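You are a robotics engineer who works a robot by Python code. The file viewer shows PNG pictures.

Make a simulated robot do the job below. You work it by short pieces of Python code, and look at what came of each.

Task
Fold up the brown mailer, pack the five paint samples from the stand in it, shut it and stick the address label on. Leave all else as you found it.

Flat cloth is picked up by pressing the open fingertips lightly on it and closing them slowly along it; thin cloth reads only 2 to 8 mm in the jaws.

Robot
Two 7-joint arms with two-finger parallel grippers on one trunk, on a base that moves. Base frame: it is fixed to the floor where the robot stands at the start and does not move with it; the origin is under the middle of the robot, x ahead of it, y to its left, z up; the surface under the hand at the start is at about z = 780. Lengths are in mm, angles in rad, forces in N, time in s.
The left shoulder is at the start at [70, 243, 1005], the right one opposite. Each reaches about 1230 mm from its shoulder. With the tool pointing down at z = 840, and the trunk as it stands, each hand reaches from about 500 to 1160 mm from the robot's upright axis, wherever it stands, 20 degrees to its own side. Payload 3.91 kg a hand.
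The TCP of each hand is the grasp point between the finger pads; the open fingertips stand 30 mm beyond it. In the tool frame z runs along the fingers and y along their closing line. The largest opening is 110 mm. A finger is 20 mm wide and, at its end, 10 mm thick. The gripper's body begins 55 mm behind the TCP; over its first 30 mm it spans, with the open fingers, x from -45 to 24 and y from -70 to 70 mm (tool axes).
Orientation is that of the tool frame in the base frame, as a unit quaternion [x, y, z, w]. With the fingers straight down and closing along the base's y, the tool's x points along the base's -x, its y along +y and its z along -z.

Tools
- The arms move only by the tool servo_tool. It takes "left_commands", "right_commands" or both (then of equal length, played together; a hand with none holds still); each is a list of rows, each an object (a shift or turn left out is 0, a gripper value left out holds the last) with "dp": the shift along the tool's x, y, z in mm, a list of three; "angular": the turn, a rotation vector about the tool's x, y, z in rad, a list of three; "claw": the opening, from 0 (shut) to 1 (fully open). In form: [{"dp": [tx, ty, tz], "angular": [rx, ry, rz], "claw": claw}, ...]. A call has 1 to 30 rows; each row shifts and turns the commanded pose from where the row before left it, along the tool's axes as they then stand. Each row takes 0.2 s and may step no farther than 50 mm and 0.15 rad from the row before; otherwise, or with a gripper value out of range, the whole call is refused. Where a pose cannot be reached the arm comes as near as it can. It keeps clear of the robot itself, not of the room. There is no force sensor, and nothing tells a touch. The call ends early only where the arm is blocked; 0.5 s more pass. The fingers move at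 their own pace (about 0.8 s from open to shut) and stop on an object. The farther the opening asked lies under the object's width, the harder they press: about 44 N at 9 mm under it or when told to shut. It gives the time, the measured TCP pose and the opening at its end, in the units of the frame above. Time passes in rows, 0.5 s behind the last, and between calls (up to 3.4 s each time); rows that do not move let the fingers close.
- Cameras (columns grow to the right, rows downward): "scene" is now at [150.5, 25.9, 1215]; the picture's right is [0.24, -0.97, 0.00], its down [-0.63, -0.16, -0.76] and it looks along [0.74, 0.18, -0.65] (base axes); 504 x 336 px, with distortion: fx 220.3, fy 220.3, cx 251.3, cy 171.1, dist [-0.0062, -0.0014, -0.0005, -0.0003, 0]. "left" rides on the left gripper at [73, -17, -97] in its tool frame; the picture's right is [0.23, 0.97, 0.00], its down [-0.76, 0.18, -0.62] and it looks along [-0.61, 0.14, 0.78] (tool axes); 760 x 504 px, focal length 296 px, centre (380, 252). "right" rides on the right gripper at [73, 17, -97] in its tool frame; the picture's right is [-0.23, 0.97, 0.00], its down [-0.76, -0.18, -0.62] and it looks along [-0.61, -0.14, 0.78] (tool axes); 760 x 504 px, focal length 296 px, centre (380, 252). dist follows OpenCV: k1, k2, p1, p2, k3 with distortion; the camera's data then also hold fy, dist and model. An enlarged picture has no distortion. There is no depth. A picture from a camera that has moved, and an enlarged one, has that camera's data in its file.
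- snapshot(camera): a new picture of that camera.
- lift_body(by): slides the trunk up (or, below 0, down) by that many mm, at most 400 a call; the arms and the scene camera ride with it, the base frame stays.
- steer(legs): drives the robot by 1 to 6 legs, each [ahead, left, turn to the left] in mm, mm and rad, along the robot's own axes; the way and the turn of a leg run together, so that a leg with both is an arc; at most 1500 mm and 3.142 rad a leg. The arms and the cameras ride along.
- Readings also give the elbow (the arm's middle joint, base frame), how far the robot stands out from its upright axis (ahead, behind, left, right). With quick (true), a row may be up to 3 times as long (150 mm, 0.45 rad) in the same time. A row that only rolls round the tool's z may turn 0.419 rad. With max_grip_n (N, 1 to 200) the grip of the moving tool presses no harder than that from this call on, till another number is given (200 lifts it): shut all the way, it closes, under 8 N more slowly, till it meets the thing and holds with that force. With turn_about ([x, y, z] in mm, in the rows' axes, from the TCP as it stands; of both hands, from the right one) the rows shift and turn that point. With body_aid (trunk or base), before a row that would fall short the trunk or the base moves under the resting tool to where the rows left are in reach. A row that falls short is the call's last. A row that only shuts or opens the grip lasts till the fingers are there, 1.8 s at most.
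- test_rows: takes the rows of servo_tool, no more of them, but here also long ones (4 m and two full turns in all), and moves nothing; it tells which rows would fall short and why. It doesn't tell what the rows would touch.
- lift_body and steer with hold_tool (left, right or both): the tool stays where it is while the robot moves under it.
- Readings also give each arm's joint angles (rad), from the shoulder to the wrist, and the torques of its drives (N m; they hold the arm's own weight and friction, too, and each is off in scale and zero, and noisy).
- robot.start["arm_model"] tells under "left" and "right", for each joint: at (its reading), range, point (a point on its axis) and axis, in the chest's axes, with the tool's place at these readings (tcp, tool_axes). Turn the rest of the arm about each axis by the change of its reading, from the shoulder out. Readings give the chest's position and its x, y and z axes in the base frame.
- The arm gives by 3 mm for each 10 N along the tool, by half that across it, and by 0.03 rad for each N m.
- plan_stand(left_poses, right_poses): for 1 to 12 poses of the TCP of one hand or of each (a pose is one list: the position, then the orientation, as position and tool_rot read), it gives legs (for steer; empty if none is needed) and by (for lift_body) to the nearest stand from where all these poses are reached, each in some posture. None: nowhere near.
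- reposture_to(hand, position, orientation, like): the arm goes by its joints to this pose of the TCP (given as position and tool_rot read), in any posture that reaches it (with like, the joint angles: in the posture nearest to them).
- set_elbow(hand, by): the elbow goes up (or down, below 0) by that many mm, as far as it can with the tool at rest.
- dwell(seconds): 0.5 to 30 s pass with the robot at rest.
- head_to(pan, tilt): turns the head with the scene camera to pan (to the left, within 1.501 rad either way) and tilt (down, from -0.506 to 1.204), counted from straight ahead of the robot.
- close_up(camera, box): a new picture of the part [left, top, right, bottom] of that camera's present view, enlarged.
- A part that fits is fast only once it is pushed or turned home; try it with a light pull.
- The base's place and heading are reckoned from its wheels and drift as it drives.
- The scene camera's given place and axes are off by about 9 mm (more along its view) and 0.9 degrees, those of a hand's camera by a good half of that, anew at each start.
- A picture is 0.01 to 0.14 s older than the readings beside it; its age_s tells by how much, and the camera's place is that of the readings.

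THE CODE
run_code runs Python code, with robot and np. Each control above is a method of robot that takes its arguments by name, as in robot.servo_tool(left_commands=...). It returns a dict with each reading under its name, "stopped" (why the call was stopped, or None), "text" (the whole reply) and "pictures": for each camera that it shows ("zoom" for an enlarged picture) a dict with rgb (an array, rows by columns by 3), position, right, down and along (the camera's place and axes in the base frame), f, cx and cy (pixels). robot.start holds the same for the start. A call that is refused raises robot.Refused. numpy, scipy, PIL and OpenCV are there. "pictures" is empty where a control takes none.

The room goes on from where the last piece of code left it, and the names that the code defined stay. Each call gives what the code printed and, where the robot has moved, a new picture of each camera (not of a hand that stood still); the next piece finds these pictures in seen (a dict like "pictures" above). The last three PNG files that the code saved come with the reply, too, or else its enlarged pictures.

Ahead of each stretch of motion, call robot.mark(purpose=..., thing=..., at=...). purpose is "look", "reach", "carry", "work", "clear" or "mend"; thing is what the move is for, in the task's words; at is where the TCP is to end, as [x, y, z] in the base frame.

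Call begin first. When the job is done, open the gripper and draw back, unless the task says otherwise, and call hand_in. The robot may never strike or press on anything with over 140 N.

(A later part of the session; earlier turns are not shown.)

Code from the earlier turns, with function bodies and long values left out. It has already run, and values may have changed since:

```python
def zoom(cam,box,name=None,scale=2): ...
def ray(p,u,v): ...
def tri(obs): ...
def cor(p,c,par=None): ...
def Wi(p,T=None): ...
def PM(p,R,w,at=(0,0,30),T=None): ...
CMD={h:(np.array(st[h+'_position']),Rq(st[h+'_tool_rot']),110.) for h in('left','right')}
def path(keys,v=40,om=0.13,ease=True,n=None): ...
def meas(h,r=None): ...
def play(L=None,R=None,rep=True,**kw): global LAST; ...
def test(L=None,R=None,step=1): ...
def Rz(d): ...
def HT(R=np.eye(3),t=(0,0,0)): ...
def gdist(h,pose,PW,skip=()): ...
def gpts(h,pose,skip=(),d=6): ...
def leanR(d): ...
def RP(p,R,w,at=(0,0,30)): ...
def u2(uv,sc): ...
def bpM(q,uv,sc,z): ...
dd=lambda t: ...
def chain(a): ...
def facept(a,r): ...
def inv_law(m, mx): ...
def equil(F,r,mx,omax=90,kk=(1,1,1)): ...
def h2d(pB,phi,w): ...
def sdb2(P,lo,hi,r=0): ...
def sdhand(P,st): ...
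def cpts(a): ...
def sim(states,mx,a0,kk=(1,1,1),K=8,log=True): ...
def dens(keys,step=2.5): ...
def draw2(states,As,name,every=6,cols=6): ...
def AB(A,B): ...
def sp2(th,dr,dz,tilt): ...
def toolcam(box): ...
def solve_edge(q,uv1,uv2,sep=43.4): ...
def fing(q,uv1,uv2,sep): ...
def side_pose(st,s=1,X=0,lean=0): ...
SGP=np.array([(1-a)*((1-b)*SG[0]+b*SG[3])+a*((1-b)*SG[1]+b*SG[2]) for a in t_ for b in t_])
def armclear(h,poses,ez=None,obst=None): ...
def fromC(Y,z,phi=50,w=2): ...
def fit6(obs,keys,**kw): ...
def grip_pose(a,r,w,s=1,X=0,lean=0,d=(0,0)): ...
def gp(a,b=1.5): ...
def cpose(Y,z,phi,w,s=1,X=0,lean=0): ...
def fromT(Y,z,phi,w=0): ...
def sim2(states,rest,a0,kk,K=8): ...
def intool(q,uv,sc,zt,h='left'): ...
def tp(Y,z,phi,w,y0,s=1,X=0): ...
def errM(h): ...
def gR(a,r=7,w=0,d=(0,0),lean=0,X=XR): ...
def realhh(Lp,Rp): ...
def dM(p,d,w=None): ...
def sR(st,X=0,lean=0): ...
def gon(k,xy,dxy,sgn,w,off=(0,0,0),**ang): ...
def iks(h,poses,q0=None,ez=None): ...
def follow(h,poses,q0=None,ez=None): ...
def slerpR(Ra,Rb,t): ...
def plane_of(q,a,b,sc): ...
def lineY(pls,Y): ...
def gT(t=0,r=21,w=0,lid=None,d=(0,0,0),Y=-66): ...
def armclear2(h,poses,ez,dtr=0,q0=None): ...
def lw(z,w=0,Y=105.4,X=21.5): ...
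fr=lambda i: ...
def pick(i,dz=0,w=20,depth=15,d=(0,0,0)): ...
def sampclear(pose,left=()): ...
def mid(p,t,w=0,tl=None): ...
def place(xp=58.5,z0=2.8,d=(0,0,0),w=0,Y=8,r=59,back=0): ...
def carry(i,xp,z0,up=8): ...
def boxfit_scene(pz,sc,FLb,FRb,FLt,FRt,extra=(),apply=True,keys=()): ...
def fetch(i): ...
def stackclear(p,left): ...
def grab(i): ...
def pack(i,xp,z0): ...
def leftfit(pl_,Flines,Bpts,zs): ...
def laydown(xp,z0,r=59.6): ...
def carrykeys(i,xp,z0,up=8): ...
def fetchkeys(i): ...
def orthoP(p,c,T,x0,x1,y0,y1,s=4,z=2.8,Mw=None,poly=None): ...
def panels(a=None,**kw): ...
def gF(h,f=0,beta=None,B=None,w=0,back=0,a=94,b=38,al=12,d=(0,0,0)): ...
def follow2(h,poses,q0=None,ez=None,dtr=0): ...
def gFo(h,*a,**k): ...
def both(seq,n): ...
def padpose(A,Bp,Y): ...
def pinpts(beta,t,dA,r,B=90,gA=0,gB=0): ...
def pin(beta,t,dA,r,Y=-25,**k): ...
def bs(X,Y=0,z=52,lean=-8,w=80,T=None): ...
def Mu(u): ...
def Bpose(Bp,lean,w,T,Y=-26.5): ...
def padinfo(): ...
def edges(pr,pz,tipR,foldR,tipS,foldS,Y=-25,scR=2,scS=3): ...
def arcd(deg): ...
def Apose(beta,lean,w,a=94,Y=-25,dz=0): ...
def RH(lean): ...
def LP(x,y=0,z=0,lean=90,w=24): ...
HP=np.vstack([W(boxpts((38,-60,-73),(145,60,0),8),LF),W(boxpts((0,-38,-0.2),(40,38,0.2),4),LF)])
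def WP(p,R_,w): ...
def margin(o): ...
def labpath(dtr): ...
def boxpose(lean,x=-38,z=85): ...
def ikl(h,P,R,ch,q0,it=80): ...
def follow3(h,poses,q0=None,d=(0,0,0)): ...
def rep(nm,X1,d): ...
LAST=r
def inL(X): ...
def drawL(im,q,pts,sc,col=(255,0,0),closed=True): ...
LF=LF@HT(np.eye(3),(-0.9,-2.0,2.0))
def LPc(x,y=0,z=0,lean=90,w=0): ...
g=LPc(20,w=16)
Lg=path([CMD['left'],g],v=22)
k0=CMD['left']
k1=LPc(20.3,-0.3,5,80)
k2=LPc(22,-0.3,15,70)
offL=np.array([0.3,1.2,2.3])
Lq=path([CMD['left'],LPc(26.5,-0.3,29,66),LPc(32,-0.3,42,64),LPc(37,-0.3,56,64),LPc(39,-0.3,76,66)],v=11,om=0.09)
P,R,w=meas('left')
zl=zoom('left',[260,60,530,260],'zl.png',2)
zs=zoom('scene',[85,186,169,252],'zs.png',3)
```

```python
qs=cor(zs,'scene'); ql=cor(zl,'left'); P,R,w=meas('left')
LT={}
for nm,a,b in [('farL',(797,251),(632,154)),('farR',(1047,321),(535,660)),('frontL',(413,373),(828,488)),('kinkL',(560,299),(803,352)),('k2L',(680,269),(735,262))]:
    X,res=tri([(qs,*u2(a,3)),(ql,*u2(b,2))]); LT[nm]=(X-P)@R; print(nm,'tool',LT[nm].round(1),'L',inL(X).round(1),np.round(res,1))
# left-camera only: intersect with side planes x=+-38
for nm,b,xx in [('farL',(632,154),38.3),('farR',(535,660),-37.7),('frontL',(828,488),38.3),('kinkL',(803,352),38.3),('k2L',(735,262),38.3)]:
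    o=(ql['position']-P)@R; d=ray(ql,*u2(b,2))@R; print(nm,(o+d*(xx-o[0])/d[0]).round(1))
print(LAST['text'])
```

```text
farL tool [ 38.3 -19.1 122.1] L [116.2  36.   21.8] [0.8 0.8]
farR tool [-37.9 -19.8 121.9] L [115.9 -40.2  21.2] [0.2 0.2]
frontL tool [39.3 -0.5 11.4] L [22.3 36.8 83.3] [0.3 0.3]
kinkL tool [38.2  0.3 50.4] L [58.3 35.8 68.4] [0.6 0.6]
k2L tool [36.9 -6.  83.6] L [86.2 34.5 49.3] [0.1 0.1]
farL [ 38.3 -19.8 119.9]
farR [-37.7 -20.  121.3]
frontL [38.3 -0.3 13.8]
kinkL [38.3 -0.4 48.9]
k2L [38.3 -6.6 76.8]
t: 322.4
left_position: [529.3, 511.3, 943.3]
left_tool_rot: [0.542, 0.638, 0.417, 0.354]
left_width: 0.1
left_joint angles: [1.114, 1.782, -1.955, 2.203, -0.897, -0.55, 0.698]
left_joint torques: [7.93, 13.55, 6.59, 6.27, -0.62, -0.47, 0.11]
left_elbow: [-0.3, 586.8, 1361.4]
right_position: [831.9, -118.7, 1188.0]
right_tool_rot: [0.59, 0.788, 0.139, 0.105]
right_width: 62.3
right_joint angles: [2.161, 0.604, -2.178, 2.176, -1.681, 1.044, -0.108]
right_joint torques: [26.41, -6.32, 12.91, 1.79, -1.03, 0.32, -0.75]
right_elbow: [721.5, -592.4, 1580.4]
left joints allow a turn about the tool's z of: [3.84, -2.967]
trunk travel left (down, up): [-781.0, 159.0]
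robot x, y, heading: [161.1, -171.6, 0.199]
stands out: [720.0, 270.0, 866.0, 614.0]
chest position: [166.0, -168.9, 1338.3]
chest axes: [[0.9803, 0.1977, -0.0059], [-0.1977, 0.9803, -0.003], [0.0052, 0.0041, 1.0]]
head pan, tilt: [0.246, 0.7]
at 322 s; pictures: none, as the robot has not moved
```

```python
def labpts(pose,dr=(11,19)):
    pts=[(0,10.5),(0,48.5)]
    for a in dr: pts.append((pts[-1][0]-38*np.sin(np.radians(a)),pts[-1][1]+38*np.cos(np.radians(a))))
    pts=np.array(pts); t=np.linspace(0,3,13); yy=np.interp(t,range(4),pts[:,0]); zz=np.interp(t,range(4),pts[:,1])
    G=np.array([(x,y,z) for x in np.linspace(-38,38,7) for y,z in zip(yy,zz)])
    return G@pose[1].T+pose[0]
def BP(x,y,z,lean,w=0): return PM((x,y,z),RH(lean),w)
def yawpose(p,yaw,lean,w=0): return WP(p,Rz(yaw)@RH(lean),w)
# pre-place: far edge over X=58.5, 12 mm above the lid
lean=68
pp=BP(0,-19,0,lean); G=labpts(pp); far=Wi(G[12+13*3]); print(far)
pre=BP(58.5-far[0],-19,70+14-far[2],lean); print(Wi(pre[0]+30*pre[1][:,2]),pre[0]+30*pre[1][:,2])
def trypath(keys,show_=True,v=46):
    Lc=path([CMD['left']]+keys,v=v,om=0.13); o=follow3('left',Lc)
    if show_:
        for p,q in zip(Lc,o):
            G=labpts(p); ds=np.linalg.norm(G[:,None]-SGP[None],axis=2).min(); dh=np.linalg.norm(G[:,None]-HP[None],axis=2).min()
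            print((p[0]+30*p[1][:,2]).round(),'sign',round(ds),'disp',round(dh),'labz',round(G[:,2].min()-780),'handz',round(gpts('left',p)[:,2].min()-780),np.round(q[:8],2),q[8:].round())
    print(margin(o),o[:,7].max().round(1),np.abs(np.diff(o[:,:7],axis=0)).max(0).round(2)); return Lc,o
Lc,o=trypath([yawpose((585,390,925),6,78),yawpose((665,230,915),6,82),yawpose((775,50,925),12,76),pre])
```

```text
[ 77.70134694 -19.         -52.55674841]
[-19.20134694 -19.         136.55674841] [875.81279874 -99.5376606  916.55674841]
[560. 490. 928.] sign 109 disp 23 labz 96 handz 128 [ 1.11  1.74 -1.99  2.21 -0.94 -0.62  0.72  0.  ] [  18.  596. 1350.]
[569. 446. 927.] sign 103 disp 27 labz 100 handz 119 [ 1.11  1.68 -2.03  2.25 -1.   -0.75  0.73  0.  ] [  46.  604. 1334.]
[581. 404. 925.] sign 95 disp 41 labz 105 handz 111 [ 1.09  1.6  -2.07  2.27 -1.05 -0.88  0.72  0.  ] [  81.  611. 1315.]
[595. 363. 923.] sign 85 disp 76 labz 106 handz 106 [ 1.08  1.51 -2.08  2.29 -1.03 -0.99  0.66  0.  ] [ 120.  616. 1293.]
[613. 323. 920.] sign 70 disp 115 labz 104 handz 101 [ 1.07  1.42 -2.08  2.31 -0.98 -1.08  0.6   0.  ] [ 164.  616. 1269.]
[634. 284. 917.] sign 54 disp 157 labz 102 handz 96 [ 1.06  1.32 -2.07  2.31 -0.94 -1.17  0.55  0.  ] [ 211.  612. 1243.]
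[656. 245. 915.] sign 41 disp 198 labz 102 handz 93 [ 1.06  1.22 -2.06  2.31 -0.89 -1.25  0.5   0.  ] [ 257.  602. 1218.]
[678. 207. 915.] sign 59 disp 238 labz 102 handz 94 [ 1.05  1.13 -2.04  2.3  -0.82 -1.32  0.44  0.  ] [ 302.  587. 1195.]
[700. 170. 917.] sign 91 disp 277 labz 102 handz 98 [ 1.06  1.03 -2.    2.3  -0.72 -1.39  0.38  0.  ] [ 346.  568. 1175.]
[722. 133. 921.] sign 128 disp 317 labz 103 handz 103 [ 1.06  0.94 -1.97  2.29 -0.63 -1.46  0.33  0.  ] [ 389.  545. 1156.]
[745.  97. 924.] sign 165 disp 358 labz 105 handz 108 [ 1.06  0.84 -1.93  2.26 -0.55 -1.52  0.29  0.  ] [ 430.  517. 1140.]
[768.  60. 925.] sign 203 disp 398 labz 104 handz 112 [ 1.06  0.75 -1.89  2.23 -0.47 -1.58  0.26  0.  ] [ 467.  486. 1125.]
[792.  24. 924.] sign 242 disp 438 labz 101 handz 114 [ 1.06  0.66 -1.85  2.18 -0.4  -1.62  0.24  0.  ] [ 500.  453. 1111.]
[816. -12. 923.] sign 281 disp 478 labz 97 handz 116 [ 1.06  0.57 -1.81  2.12 -0.32 -1.65  0.22  0.  ] [ 530.  417. 1100.]
[840. -48. 921.] sign 320 disp 519 labz 92 handz 117 [ 1.06  0.49 -1.77  2.05 -0.25 -1.67  0.2   0.  ] [ 556.  380. 1090.]
[865. -84. 918.] sign 359 disp 560 labz 87 handz 117 [ 1.06  0.41 -1.74  1.98 -0.19 -1.68  0.19  0.  ] [ 579.  342. 1082.]
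[ 876. -100.  917.] sign 377 disp 579 labz 84 handz 117 [ 1.05  0.37 -1.72  1.94 -0.17 -1.69  0.18  0.  ] [ 588.  324. 1079.]
[1.85 0.77 0.48 0.2  1.82 0.32 2.28] 0.0 [0.01 0.1  0.04 0.08 0.09 0.13 0.06]
at 322 s; pictures: none, as the robot has not moved
```

```python
Lc,o=trypath([yawpose((578,385,926),5,79),yawpose((645,220,915),4,83),yawpose((765,40,926),11,77),pre],show_=False)
print([round(np.linalg.norm(labpts(p)[:,None]-SGP[None],axis=2).min()) for p in Lc])
print([round(np.linalg.norm(labpts(p)[:,None]-HP[None],axis=2).min()) for p in Lc])
rw=BP(24,-21,158,1.3,28)
Rc=path([CMD['right'],rw],n=10); Rc=[CMD['right']]*(len(Lc)-len(Rc))+Rc
print(min(gdist('right',r_,gpts('left',l_))[0] for l_,r_ in zip(Lc,Rc)),min(gdist('right',r_,labpts(l_))[0] for l_,r_ in zip(Lc,Rc)))
t_=test(L=Lc,R=Rc)
if 'every row is in reach' in t_['text'] and 'short' not in t_['text']:
    robot.mark(purpose='carry',thing='address label',at=BP(-31,-19,82,62)[0].tolist())
    play(L=Lc,R=Rc)
```

```text
[1.85 0.77 0.46 0.19 1.77 0.32 2.26] 0.0 [0.02 0.1  0.05 0.08 0.1  0.13 0.07]
[110, 107, 102, 95, 83, 69, 61, 77, 105, 139, 174, 211, 247, 285, 322, 360, 377]
[24, 29, 44, 81, 122, 164, 205, 245, 285, 324, 363, 403, 442, 481, 521, 561, 579]
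19.3 26.6
n 17 step 1 every row is in reach
left tipM [-14.7 -17.2 135.9] err(M) [ 4.4  1.7 -0.8] rot [ 0.1 -0.4  0.2] w 0.1 elbow [ 576.  326. 1059.] q [ 1.01  0.38 -1.67  1.96 -0.22 -1.7   0.13]
right tipM [ 25.4 -20.7 160.9] err(M) [1.4 0.4 2.9] rot [-0.1  0.1  0.2] w 28.2 elbow [ 798. -507. 1431.] q [ 1.81  0.45 -2.22  1.77 -1.48  1.   -0.45]
at 327 s; pictures: scene, right, left
```

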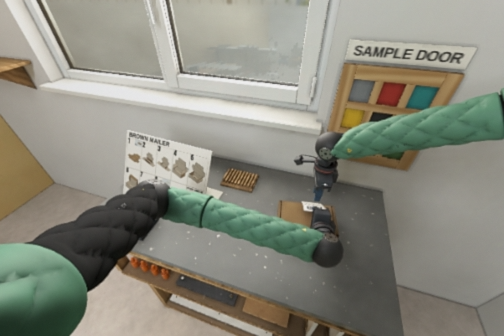

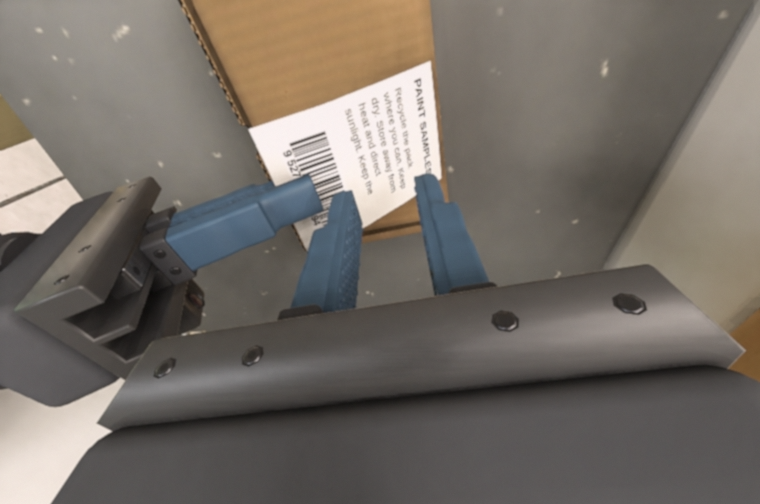

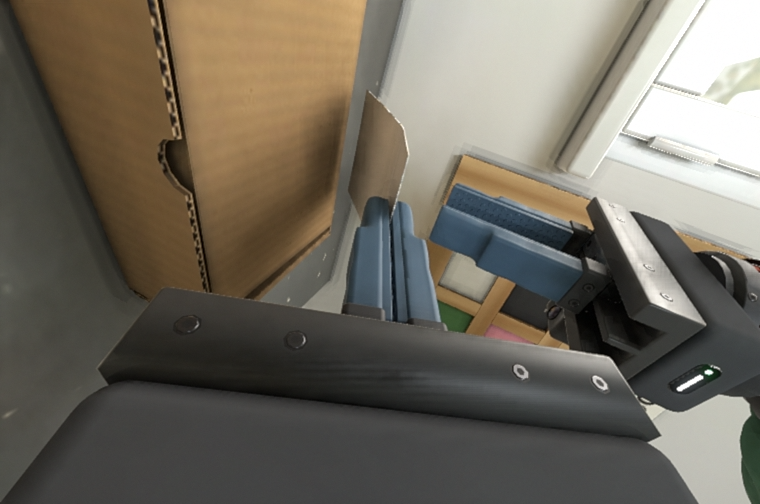

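```python
zl=zoom('left',[100,0,550,300],'zl.png',2)
zr=zoom('right',[160,0,550,260],'zr.png',2)
zs=zoom('scene',[268,188,352,244],'zs.png',3)
```

```text
at 327 s; pictures: zl.png, zr.png, zs.png
```

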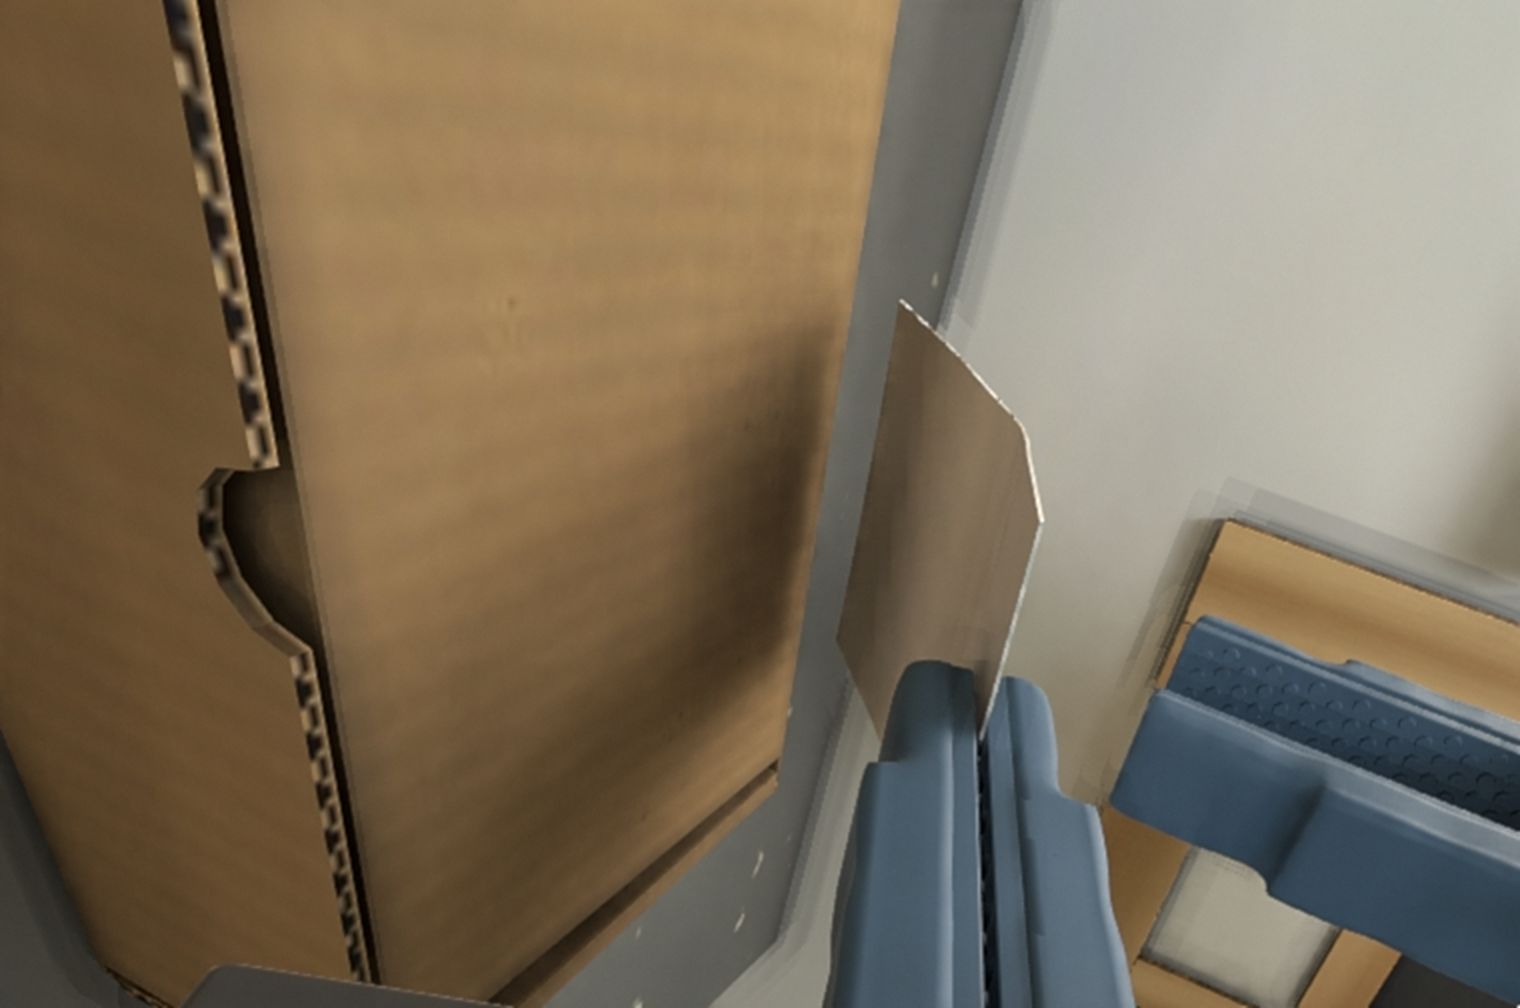

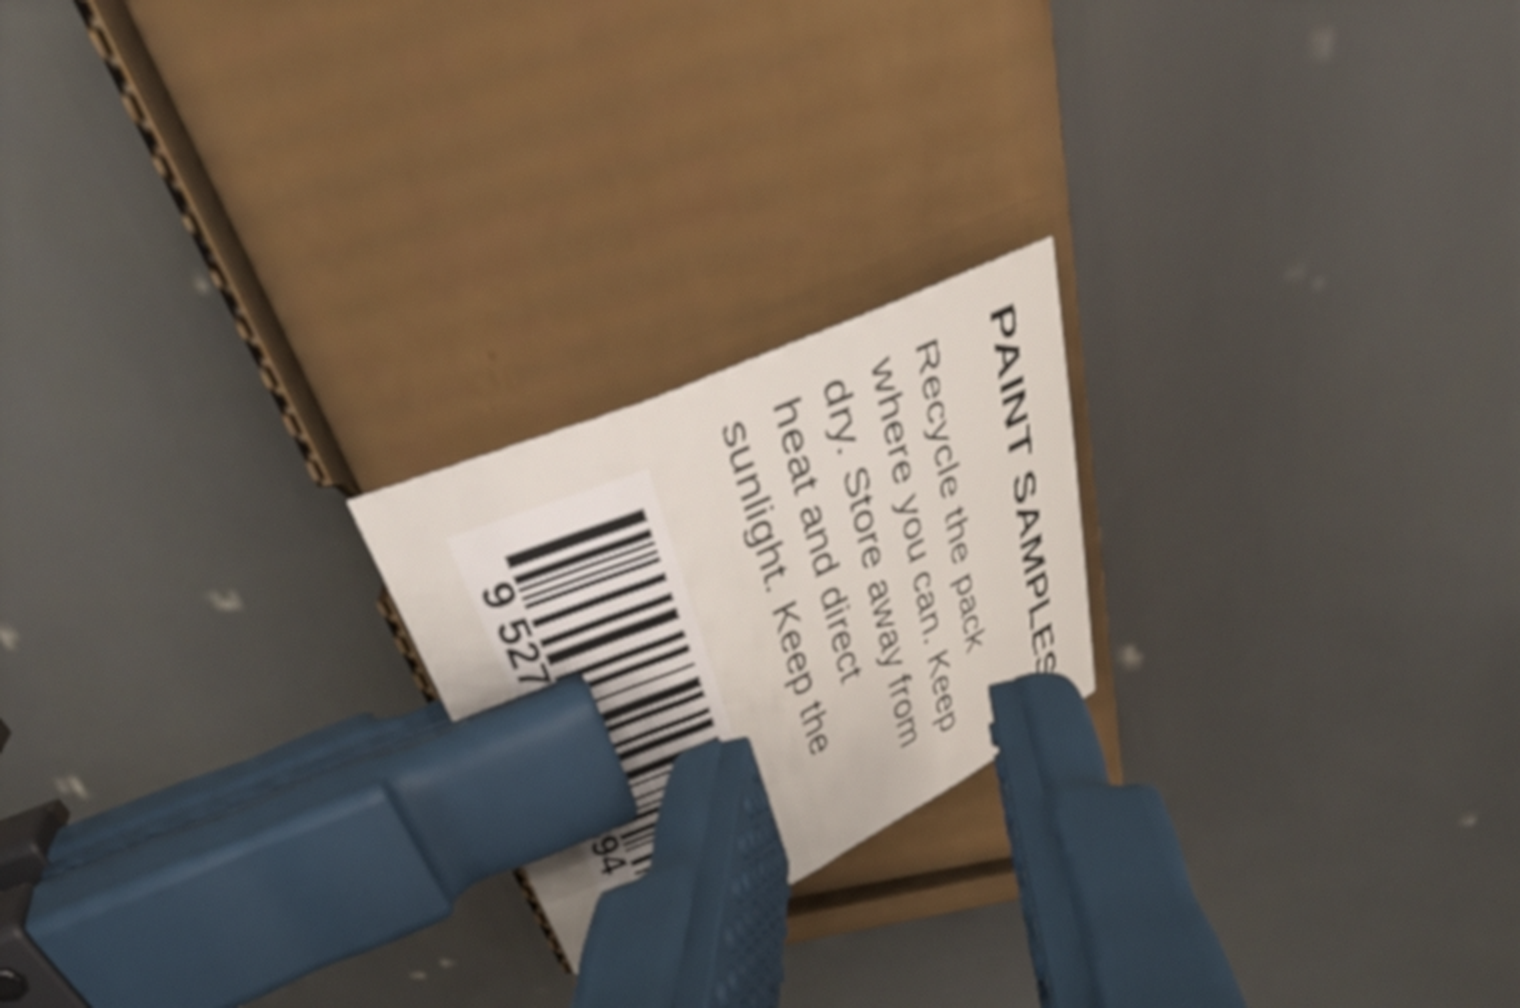

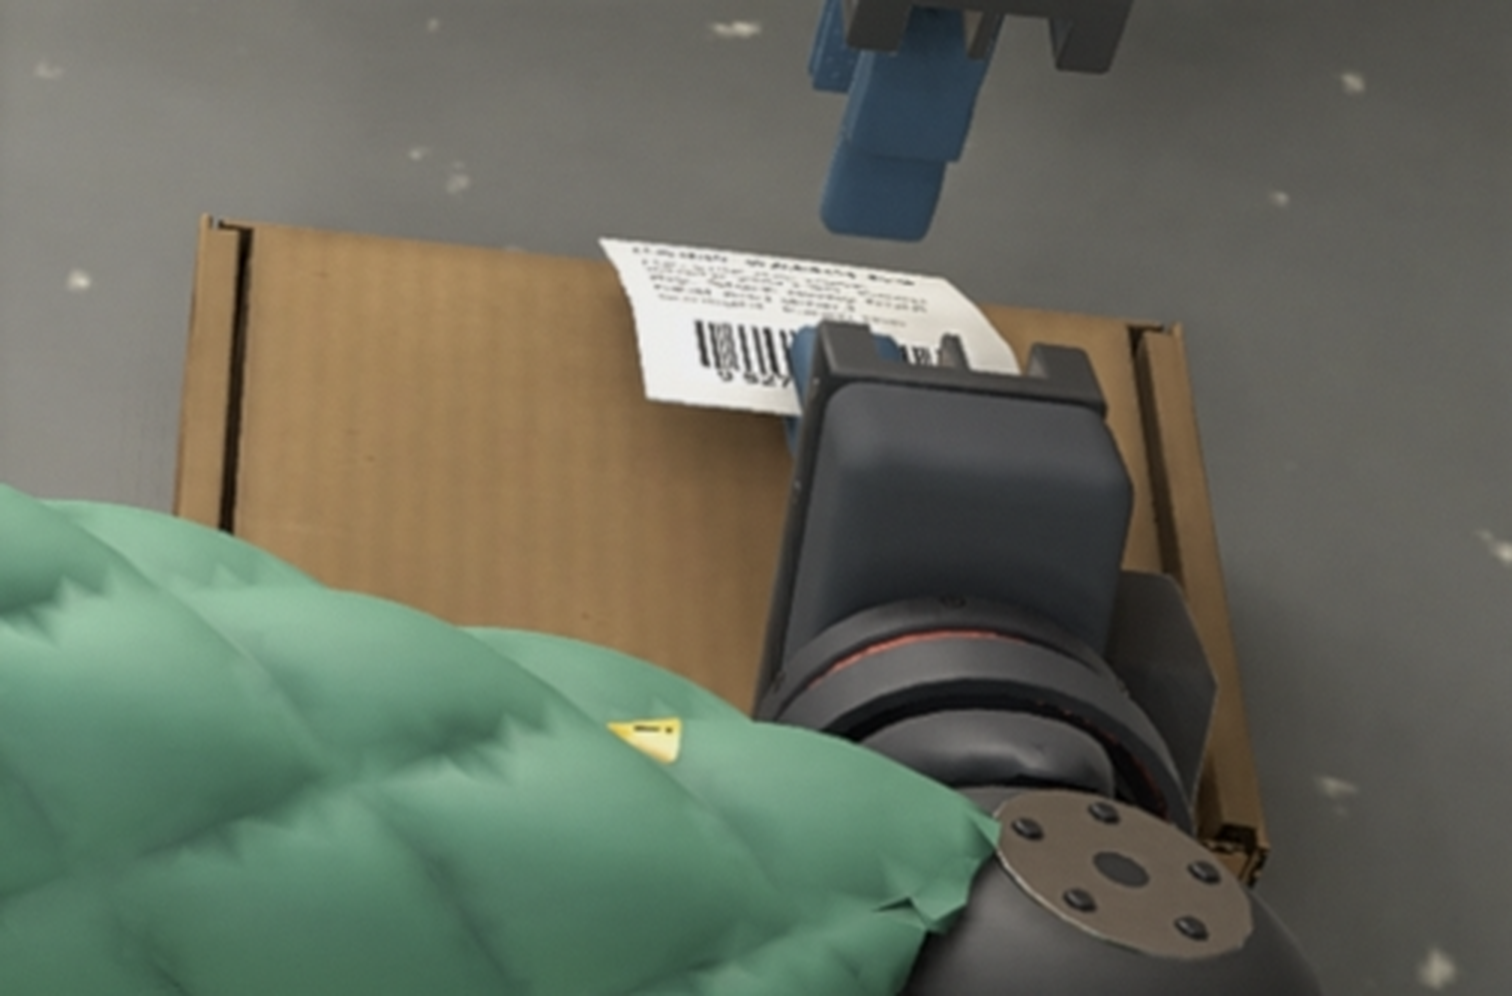

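```python
ql=cor(zl,'left'); qr=cor(zr,'right'); qs=cor(zs,'scene'); P,R,w=meas('left')
for nm,a,b,c in [('farL',(901,299),(1052,236),(598,238)),('farR',(837,638),(1096,690),(944,277)),('frontL',(1043,522),(346,499),(646,400)),('speck',(512,303),(492,355),None),('notchL',(277,466),(335,484),None)]:
    ob=[(ql,*u2(a,2)),(qr,*u2(b,2))]
    X,res=tri(ob); print(nm,Wi(X).round(1),'tool',((X-P)@R).round(1),np.round(res,1))
    if c: X,res=tri(ob+[(qs,*u2(c,3))]); print('   3cam',Wi(X).round(1),np.round(res,1))
for z in (68,70):
    print(z,'right: back',bpM(qr,(1050,0),2,z+1).round(1),bpM(qr,(1122,780),2,z+1).round(1),'front',bpM(qr,(128,0),2,z-2).round(1),bpM(qr,(360,488),2,z-2).round(1),'side',bpM(qr,(790,900),2,z).round(1),bpM(qr,(1010,858),2,z).round(1))
    print(z,'left: back',bpM(ql,(901,0),2,z+1).round(1),bpM(ql,(780,755),2,z+1).round(1),'front',bpM(ql,(228,0),2,z-2).round(1),bpM(ql,(382,980),2,z-2).round(1))
print(bpM(qs,(201,215),3,69.5).round(1),bpM(qs,(1183,324),3,69.5).round(1),bpM(qs,(1272,850),3,69.5).round(1))
```

```text
farL [63.  21.6 82.6] tool [ 38.4 -21.  122. ] [0.4 0.4]
   3cam [62.8 21.5 82.4] [0.4 0.5 0.4]
farR [ 62.3 -54.1  82.2] tool [-37.3 -21.6 121.2] [0.3 0.3]
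   3cam [ 62.3 -54.4  82. ] [0.2 0.4 0.4]
frontL [-31.9  22.5 142.7] tool [39.7 -0.1 11.6] [0.7 0.7]
   3cam [-32.6  22.4 142.2] [0.9 0.9 0.7]
speck [-30.2  24.2  68.6] tool [ 41.2 -68.3  40.5] [0.5 0.5]
notchL [-66.5  11.3  68.8] tool [ 28.5 -81.5   6.7] [0.6 0.6]
68 right: back [68.1 49.1 69. ] [ 67.5 -82.9  69. ] front [-62.8  79.5  66. ] [-63.5   9.7  66. ] side [-10.7 -96.9  68. ] [ 41.  -97.6  68. ]
68 left: back [71.3 66.  69. ] [ 68.9 -99.   69. ] front [-60.9  49.4  66. ] [-62.3 -74.8  66. ]
70 right: back [67.8 49.1 71. ] [ 67.2 -81.6  71. ] front [-61.9  79.2  68. ] [-62.6  10.1  68. ] side [-10.3 -95.5  70. ] [ 40.9 -96.3  70. ]
70 left: back [66.9 65.8 71. ] [ 64.5 -95.7  71. ] front [-62.5  49.6  68. ] [-63.9 -72.1  68. ]
[ 67.6 110.   69.5] [  67.4 -110.1   69.5] [ -68.9 -109.9   69.5]
at 327 s; pictures: none, as the robot has not moved
```

```python
offM=np.array([3.8,1.5,-0.5])
def BPc(x,y,z,lean,w=0): return BP(x-offM[0],y-offM[1],z-offM[2],lean,w)
Yl=-19.7; far=np.array([59.0,70.0])
def laypose(al,lean,d=75.6):
    h1=far+d*np.array([-np.cos(np.radians(al)),np.sin(np.radians(al))]); th=np.radians(90-lean)
    tip=h1-18.3*np.array([np.cos(th),-np.sin(th)]); return BPc(tip[0],Yl,tip[1],lean),tip
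ks=[]
for al,ln,d in [(38.5,68,76),(30,67.5,75.8),(21,66.5,75.6),(12,65,75.6),(5,63.5,75.8),(1.5,62.5,75.9)]:
    p,t=laypose(al,ln,d); ks.append(p); print(al,t.round(1))
k0=CMD['left']; kmid=BPc(-17.6,-19.3,129.5,68)
Ll=[kmid]+ks
offR=np.array([1.4,0.4,2.9])
def RPc(x,y,z,w,lean=1.0): return BP(x-offR[0],y-offR[1],z-offR[2],lean,w)
Rl=path([CMD['right'],RPc(40,-19,86,0)],n=len(Ll))
print([gdist('right',r_,gpts('left',l_))[0] for l_,r_ in zip(Ll,Rl)],[round(Wi(r_[0]+30*r_[1][:,2])[2]) for r_ in Rl])
test(L=Ll,R=Rl)
robot.mark(purpose='carry',thing='address label',at=Ll[-1][0].tolist())
play(L=Ll,R=Rl)
zl=zoom('left',[200,20,560,260],'zl.png',2)
zr=zoom('right',[130,0,580,300],'zr.png',2)
```

```text
38.5 [-17.4 124.2]
30 [-23.6 114.9]
21 [-28.4 104.4]
12 [-31.5  93.5]
5 [-32.9  84.8]
1.5 [-33.1  80.4]
[23.2, 25.4, 35.8, 45.2, 52.8, 57.1, 58.8] [151, 138, 126, 113, 101, 89, 83]
n 7 step 1 every row is in reach
left tipM [-31.6 -19.1  80.5] err(M) [ 5.2  1.9 -0.7] rot [ 0.3 -0.5  0.1] w 0.1 elbow [ 559.  322. 1038.] q [ 0.96  0.37 -1.68  1.92 -0.18 -1.66  0.15]
right tipM [ 40.2 -18.9  83.6] err(M) [1.6 0.5 0.5] rot [0.  0.2 0.2] w 0.1 elbow [ 810. -487. 1366.] q [ 1.67  0.43 -2.19  1.67 -1.55  0.98 -0.46]
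at 329 s; pictures: scene, right, left, zl.png, zr.png
```

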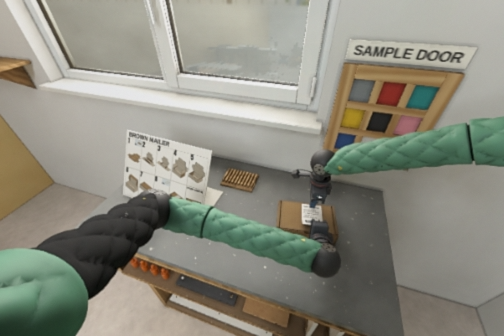

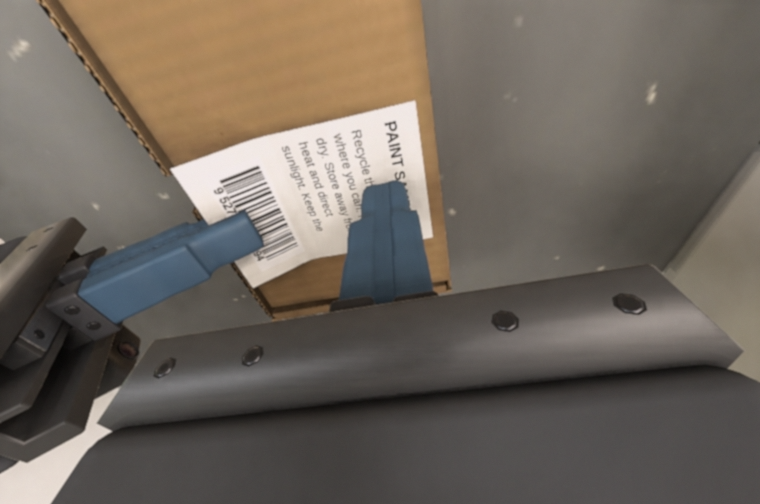

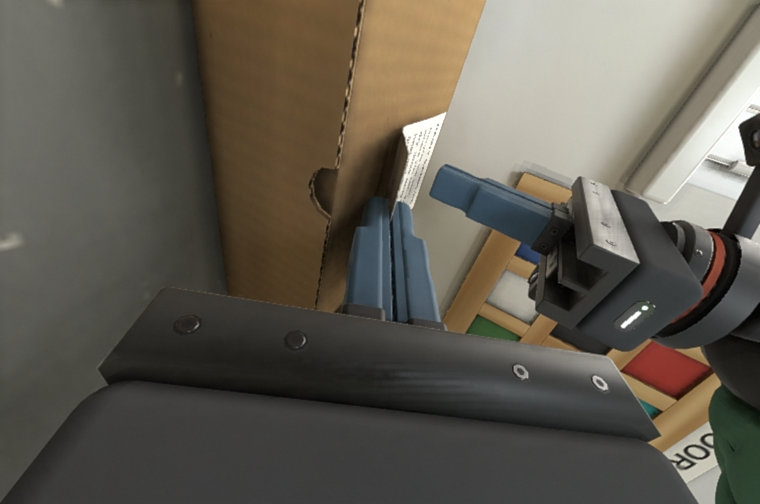

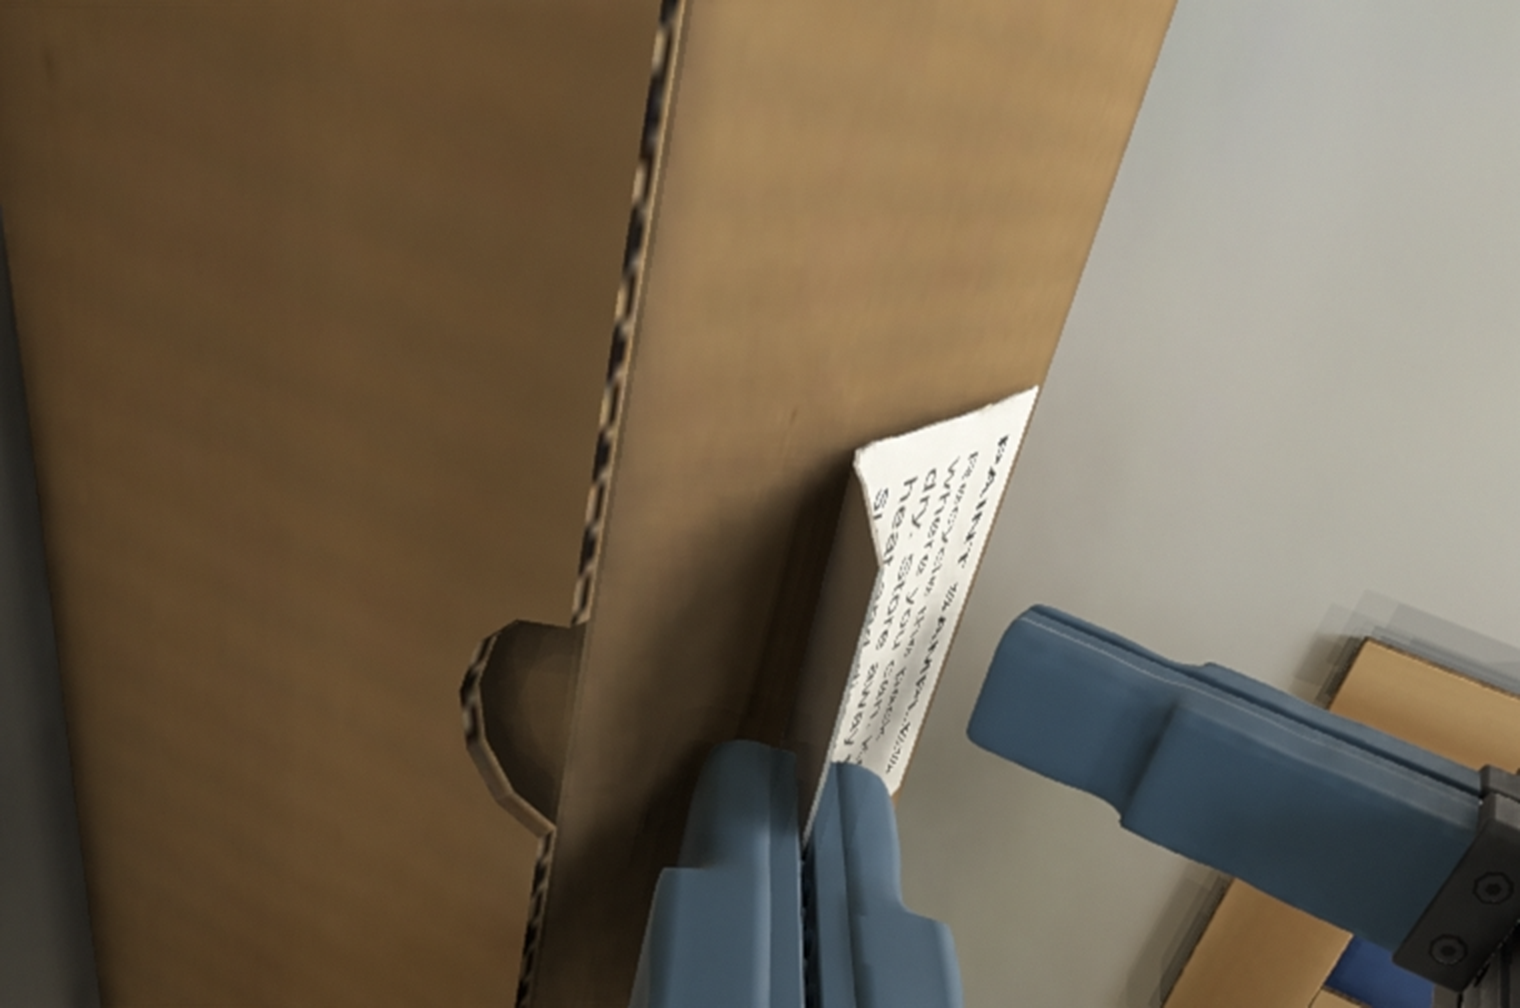

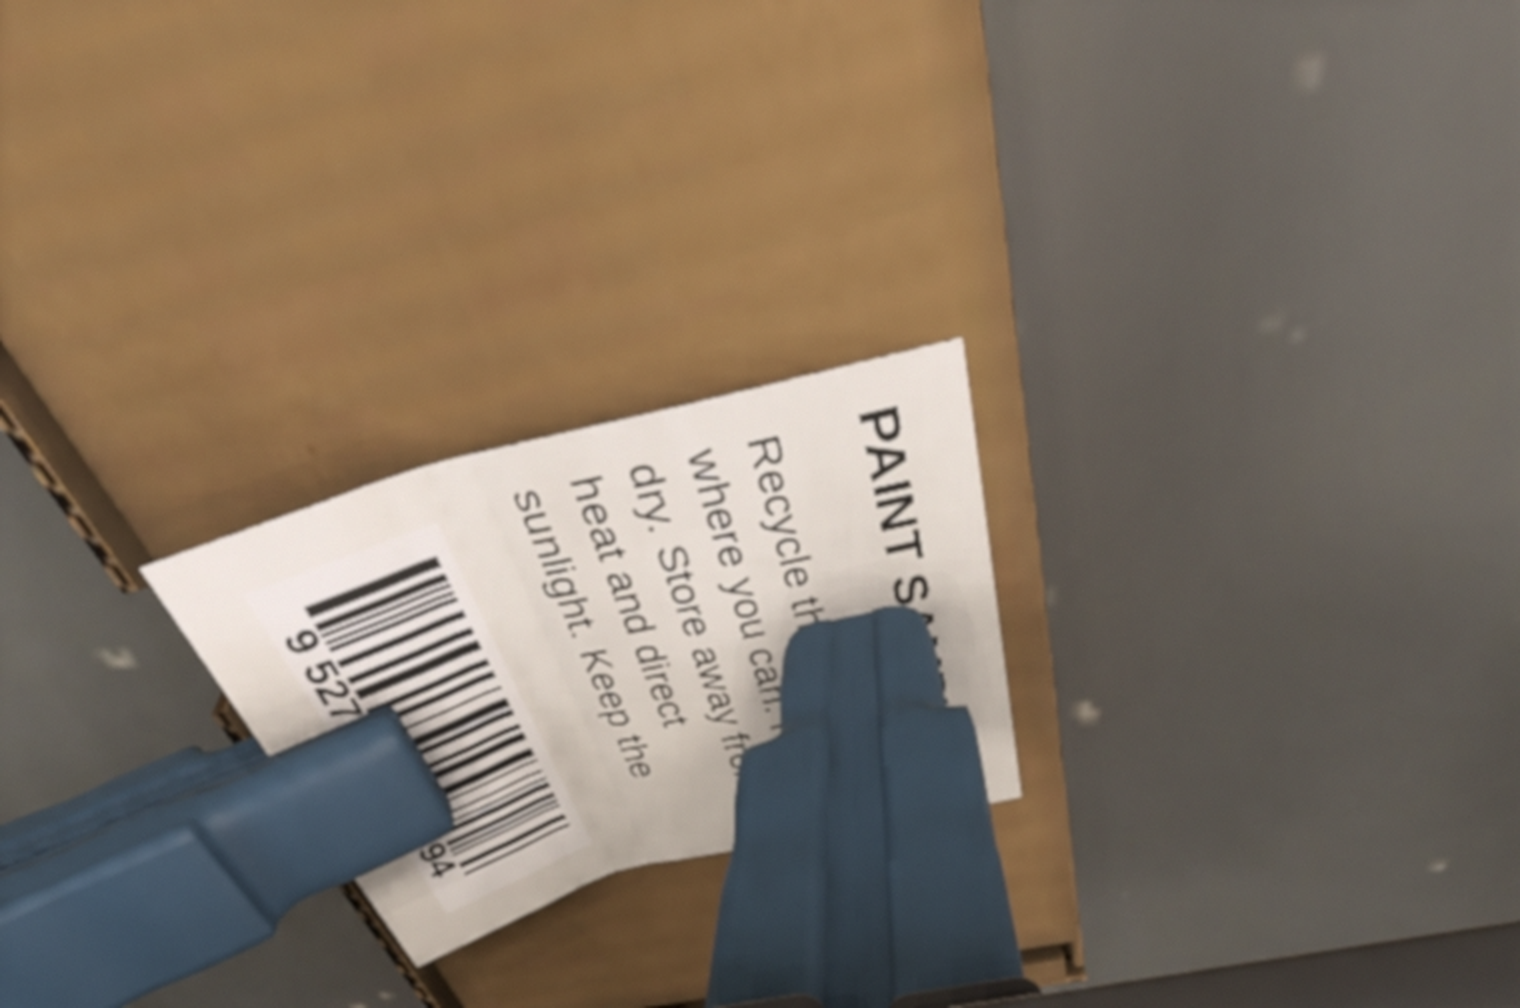

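```python
ql=cor(zl,'left'); qr=cor(zr,'right')
for nm,a,b in [('farL',(1038,386),(963,337)),('frontL',(880,570),(139,567)),('kinkL',(855,456),(440,461)),('speck',(794,413),(311,451))]:
    X,res=tri([(ql,*u2(a,2)),(qr,*u2(b,2))]); print(nm,Wi(X).round(1),np.round(res,1))
for nm,uv in [('farL',(963,337)),('farR',(1022,797)),('back1',(979,0)),('back2',(1077,930)),('cornerBR',(1086,978))]:
    print(nm,bpM(qr,uv,2,70).round(1))
```

```text
farL [62.9 17.5 70.8] [0.9 0.9]
frontL [-47.5  18.9  88. ] [1.1 1.1]
kinkL [-11.2  17.8  69.8] [1.5 1.5]
speck [-28.5  23.7  68.3] [0.8 0.8]
farL [63.1 18.3 70. ]
farR [ 61.9 -57.9  70. ]
back1 [69.9 51.2 70. ]
back2 [ 68.8 -93.2  70. ]
cornerBR [  69.5 -107.5   70. ]
at 329 s; pictures: none, as the robot has not moved
```

```python
offR=np.array([1.6,0.5,0.5])
p1=RPc(42,-19.5,72,0); p2=RPc(42,-19.5,65,0)
robot.mark(purpose='work',thing='address label',at=p2[0].tolist())
play(R=[p1,p2,p2])
l0=CMD['left']; Rl_=l0[1]
def dT(p,d,w=None): return (p[0]+p[1]@np.array(d,float),p[1],p[2] if w is None else w)
lo=dT(l0,(0,2.8,0),10); lb1=dT(l0,(0,2.8,-12),10); lb2=dT(l0,(0,3.5,-30),12)
lend=BP(-125,110,150,66,60)
Lw=[lo,lb1,lb2]+path([lb2,dT(l0,(22,5,-62),28),lend],v=42)
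o=follow3('left',Lw); print(len(Lw),margin(o),o[:,7].max())
print([gdist('right',CMD['right'],gpts('left',l_))[0] for l_ in Lw])
test(L=Lw)
```

```text
left tipM [-31.6 -18.8  82.3] err(M) [5.2 2.2 1.1] rot [ 0.4 -0.5  0.2] w 0.1 elbow [ 562.  320. 1035.] q [ 0.96  0.37 -1.68  1.92 -0.18 -1.66  0.15]
right tipM [ 40.9 -19.7  71.6] err(M) [0.6 0.3 7.1] rot [-0.1  0.   0.2] w 0.1 elbow [ 810. -488. 1355.] q [ 1.65  0.42 -2.19  1.65 -1.56  0.97 -0.47]
8 [2.01 0.77 0.83 0.22 2.58 0.2  2.85] 7.519758342623224e-06
[48.8, 51.8, 53.0, 58.6, 73.2, 91.9, 116.8, 127.9]
n 8 step 1 every row is in reach
at 330 s; pictures: scene, right
```

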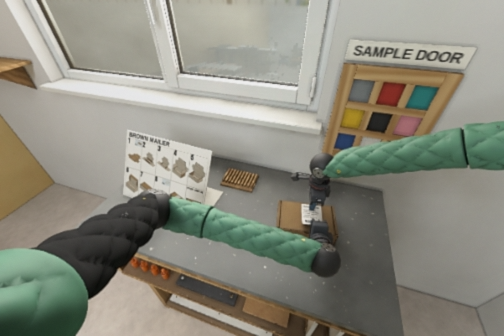

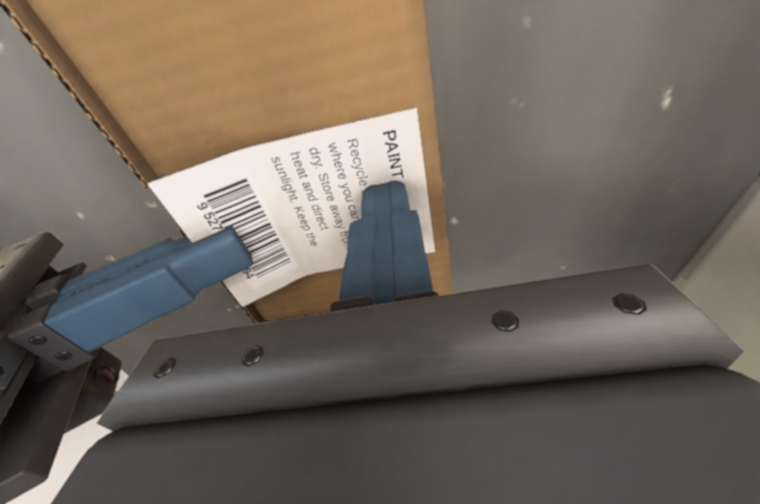

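```python
lo=dT(l0,(0,1.5,0),10); lb1=dT(l0,(0,1.5,-12),10); lb2=dT(l0,(0,2.5,-30),12)
lend=BP(-125,110,150,66,100)
Lw=[lo,lo,lb1,lb2]+path([lb2,dT(l0,(22,5,-62),36),lend],v=42)
print(len(Lw),[round(gpts('left',l_)[:,2].min()-780) for l_ in Lw],[round(l_[2]) for l_ in Lw])
robot.mark(purpose='clear',thing='address label',at=lend[0].tolist())
play(L=Lw)
zr=zoom('right',[100,40,550,340],'zr.png',2)
zl=zoom('left',[150,100,510,340],'zl.png',2)
```

```text
9 [69, 69, 75, 83, 87, 92, 95, 96, 95] [10, 10, 10, 12, 27, 49, 70, 91, 100]
left tipM [-121.2  109.5  148.7] err(M) [ 3.7 -0.7 -1.5] rot [ 0.4 -0.4  0.3] w 100.0 elbow [ 496.  426. 1064.] q [ 0.96  0.61 -1.74  2.29 -0.29 -1.82  0.14]
right tipM [ 42.  -19.8  71.1] err(M) [1.7 0.3 6.6] rot [-0.2  0.1  0.1] w 0.1 elbow [ 813. -488. 1353.] q [ 1.65  0.42 -2.19  1.65 -1.56  0.97 -0.47]
at 333 s; pictures: scene, left, zr.png, zl.png
```

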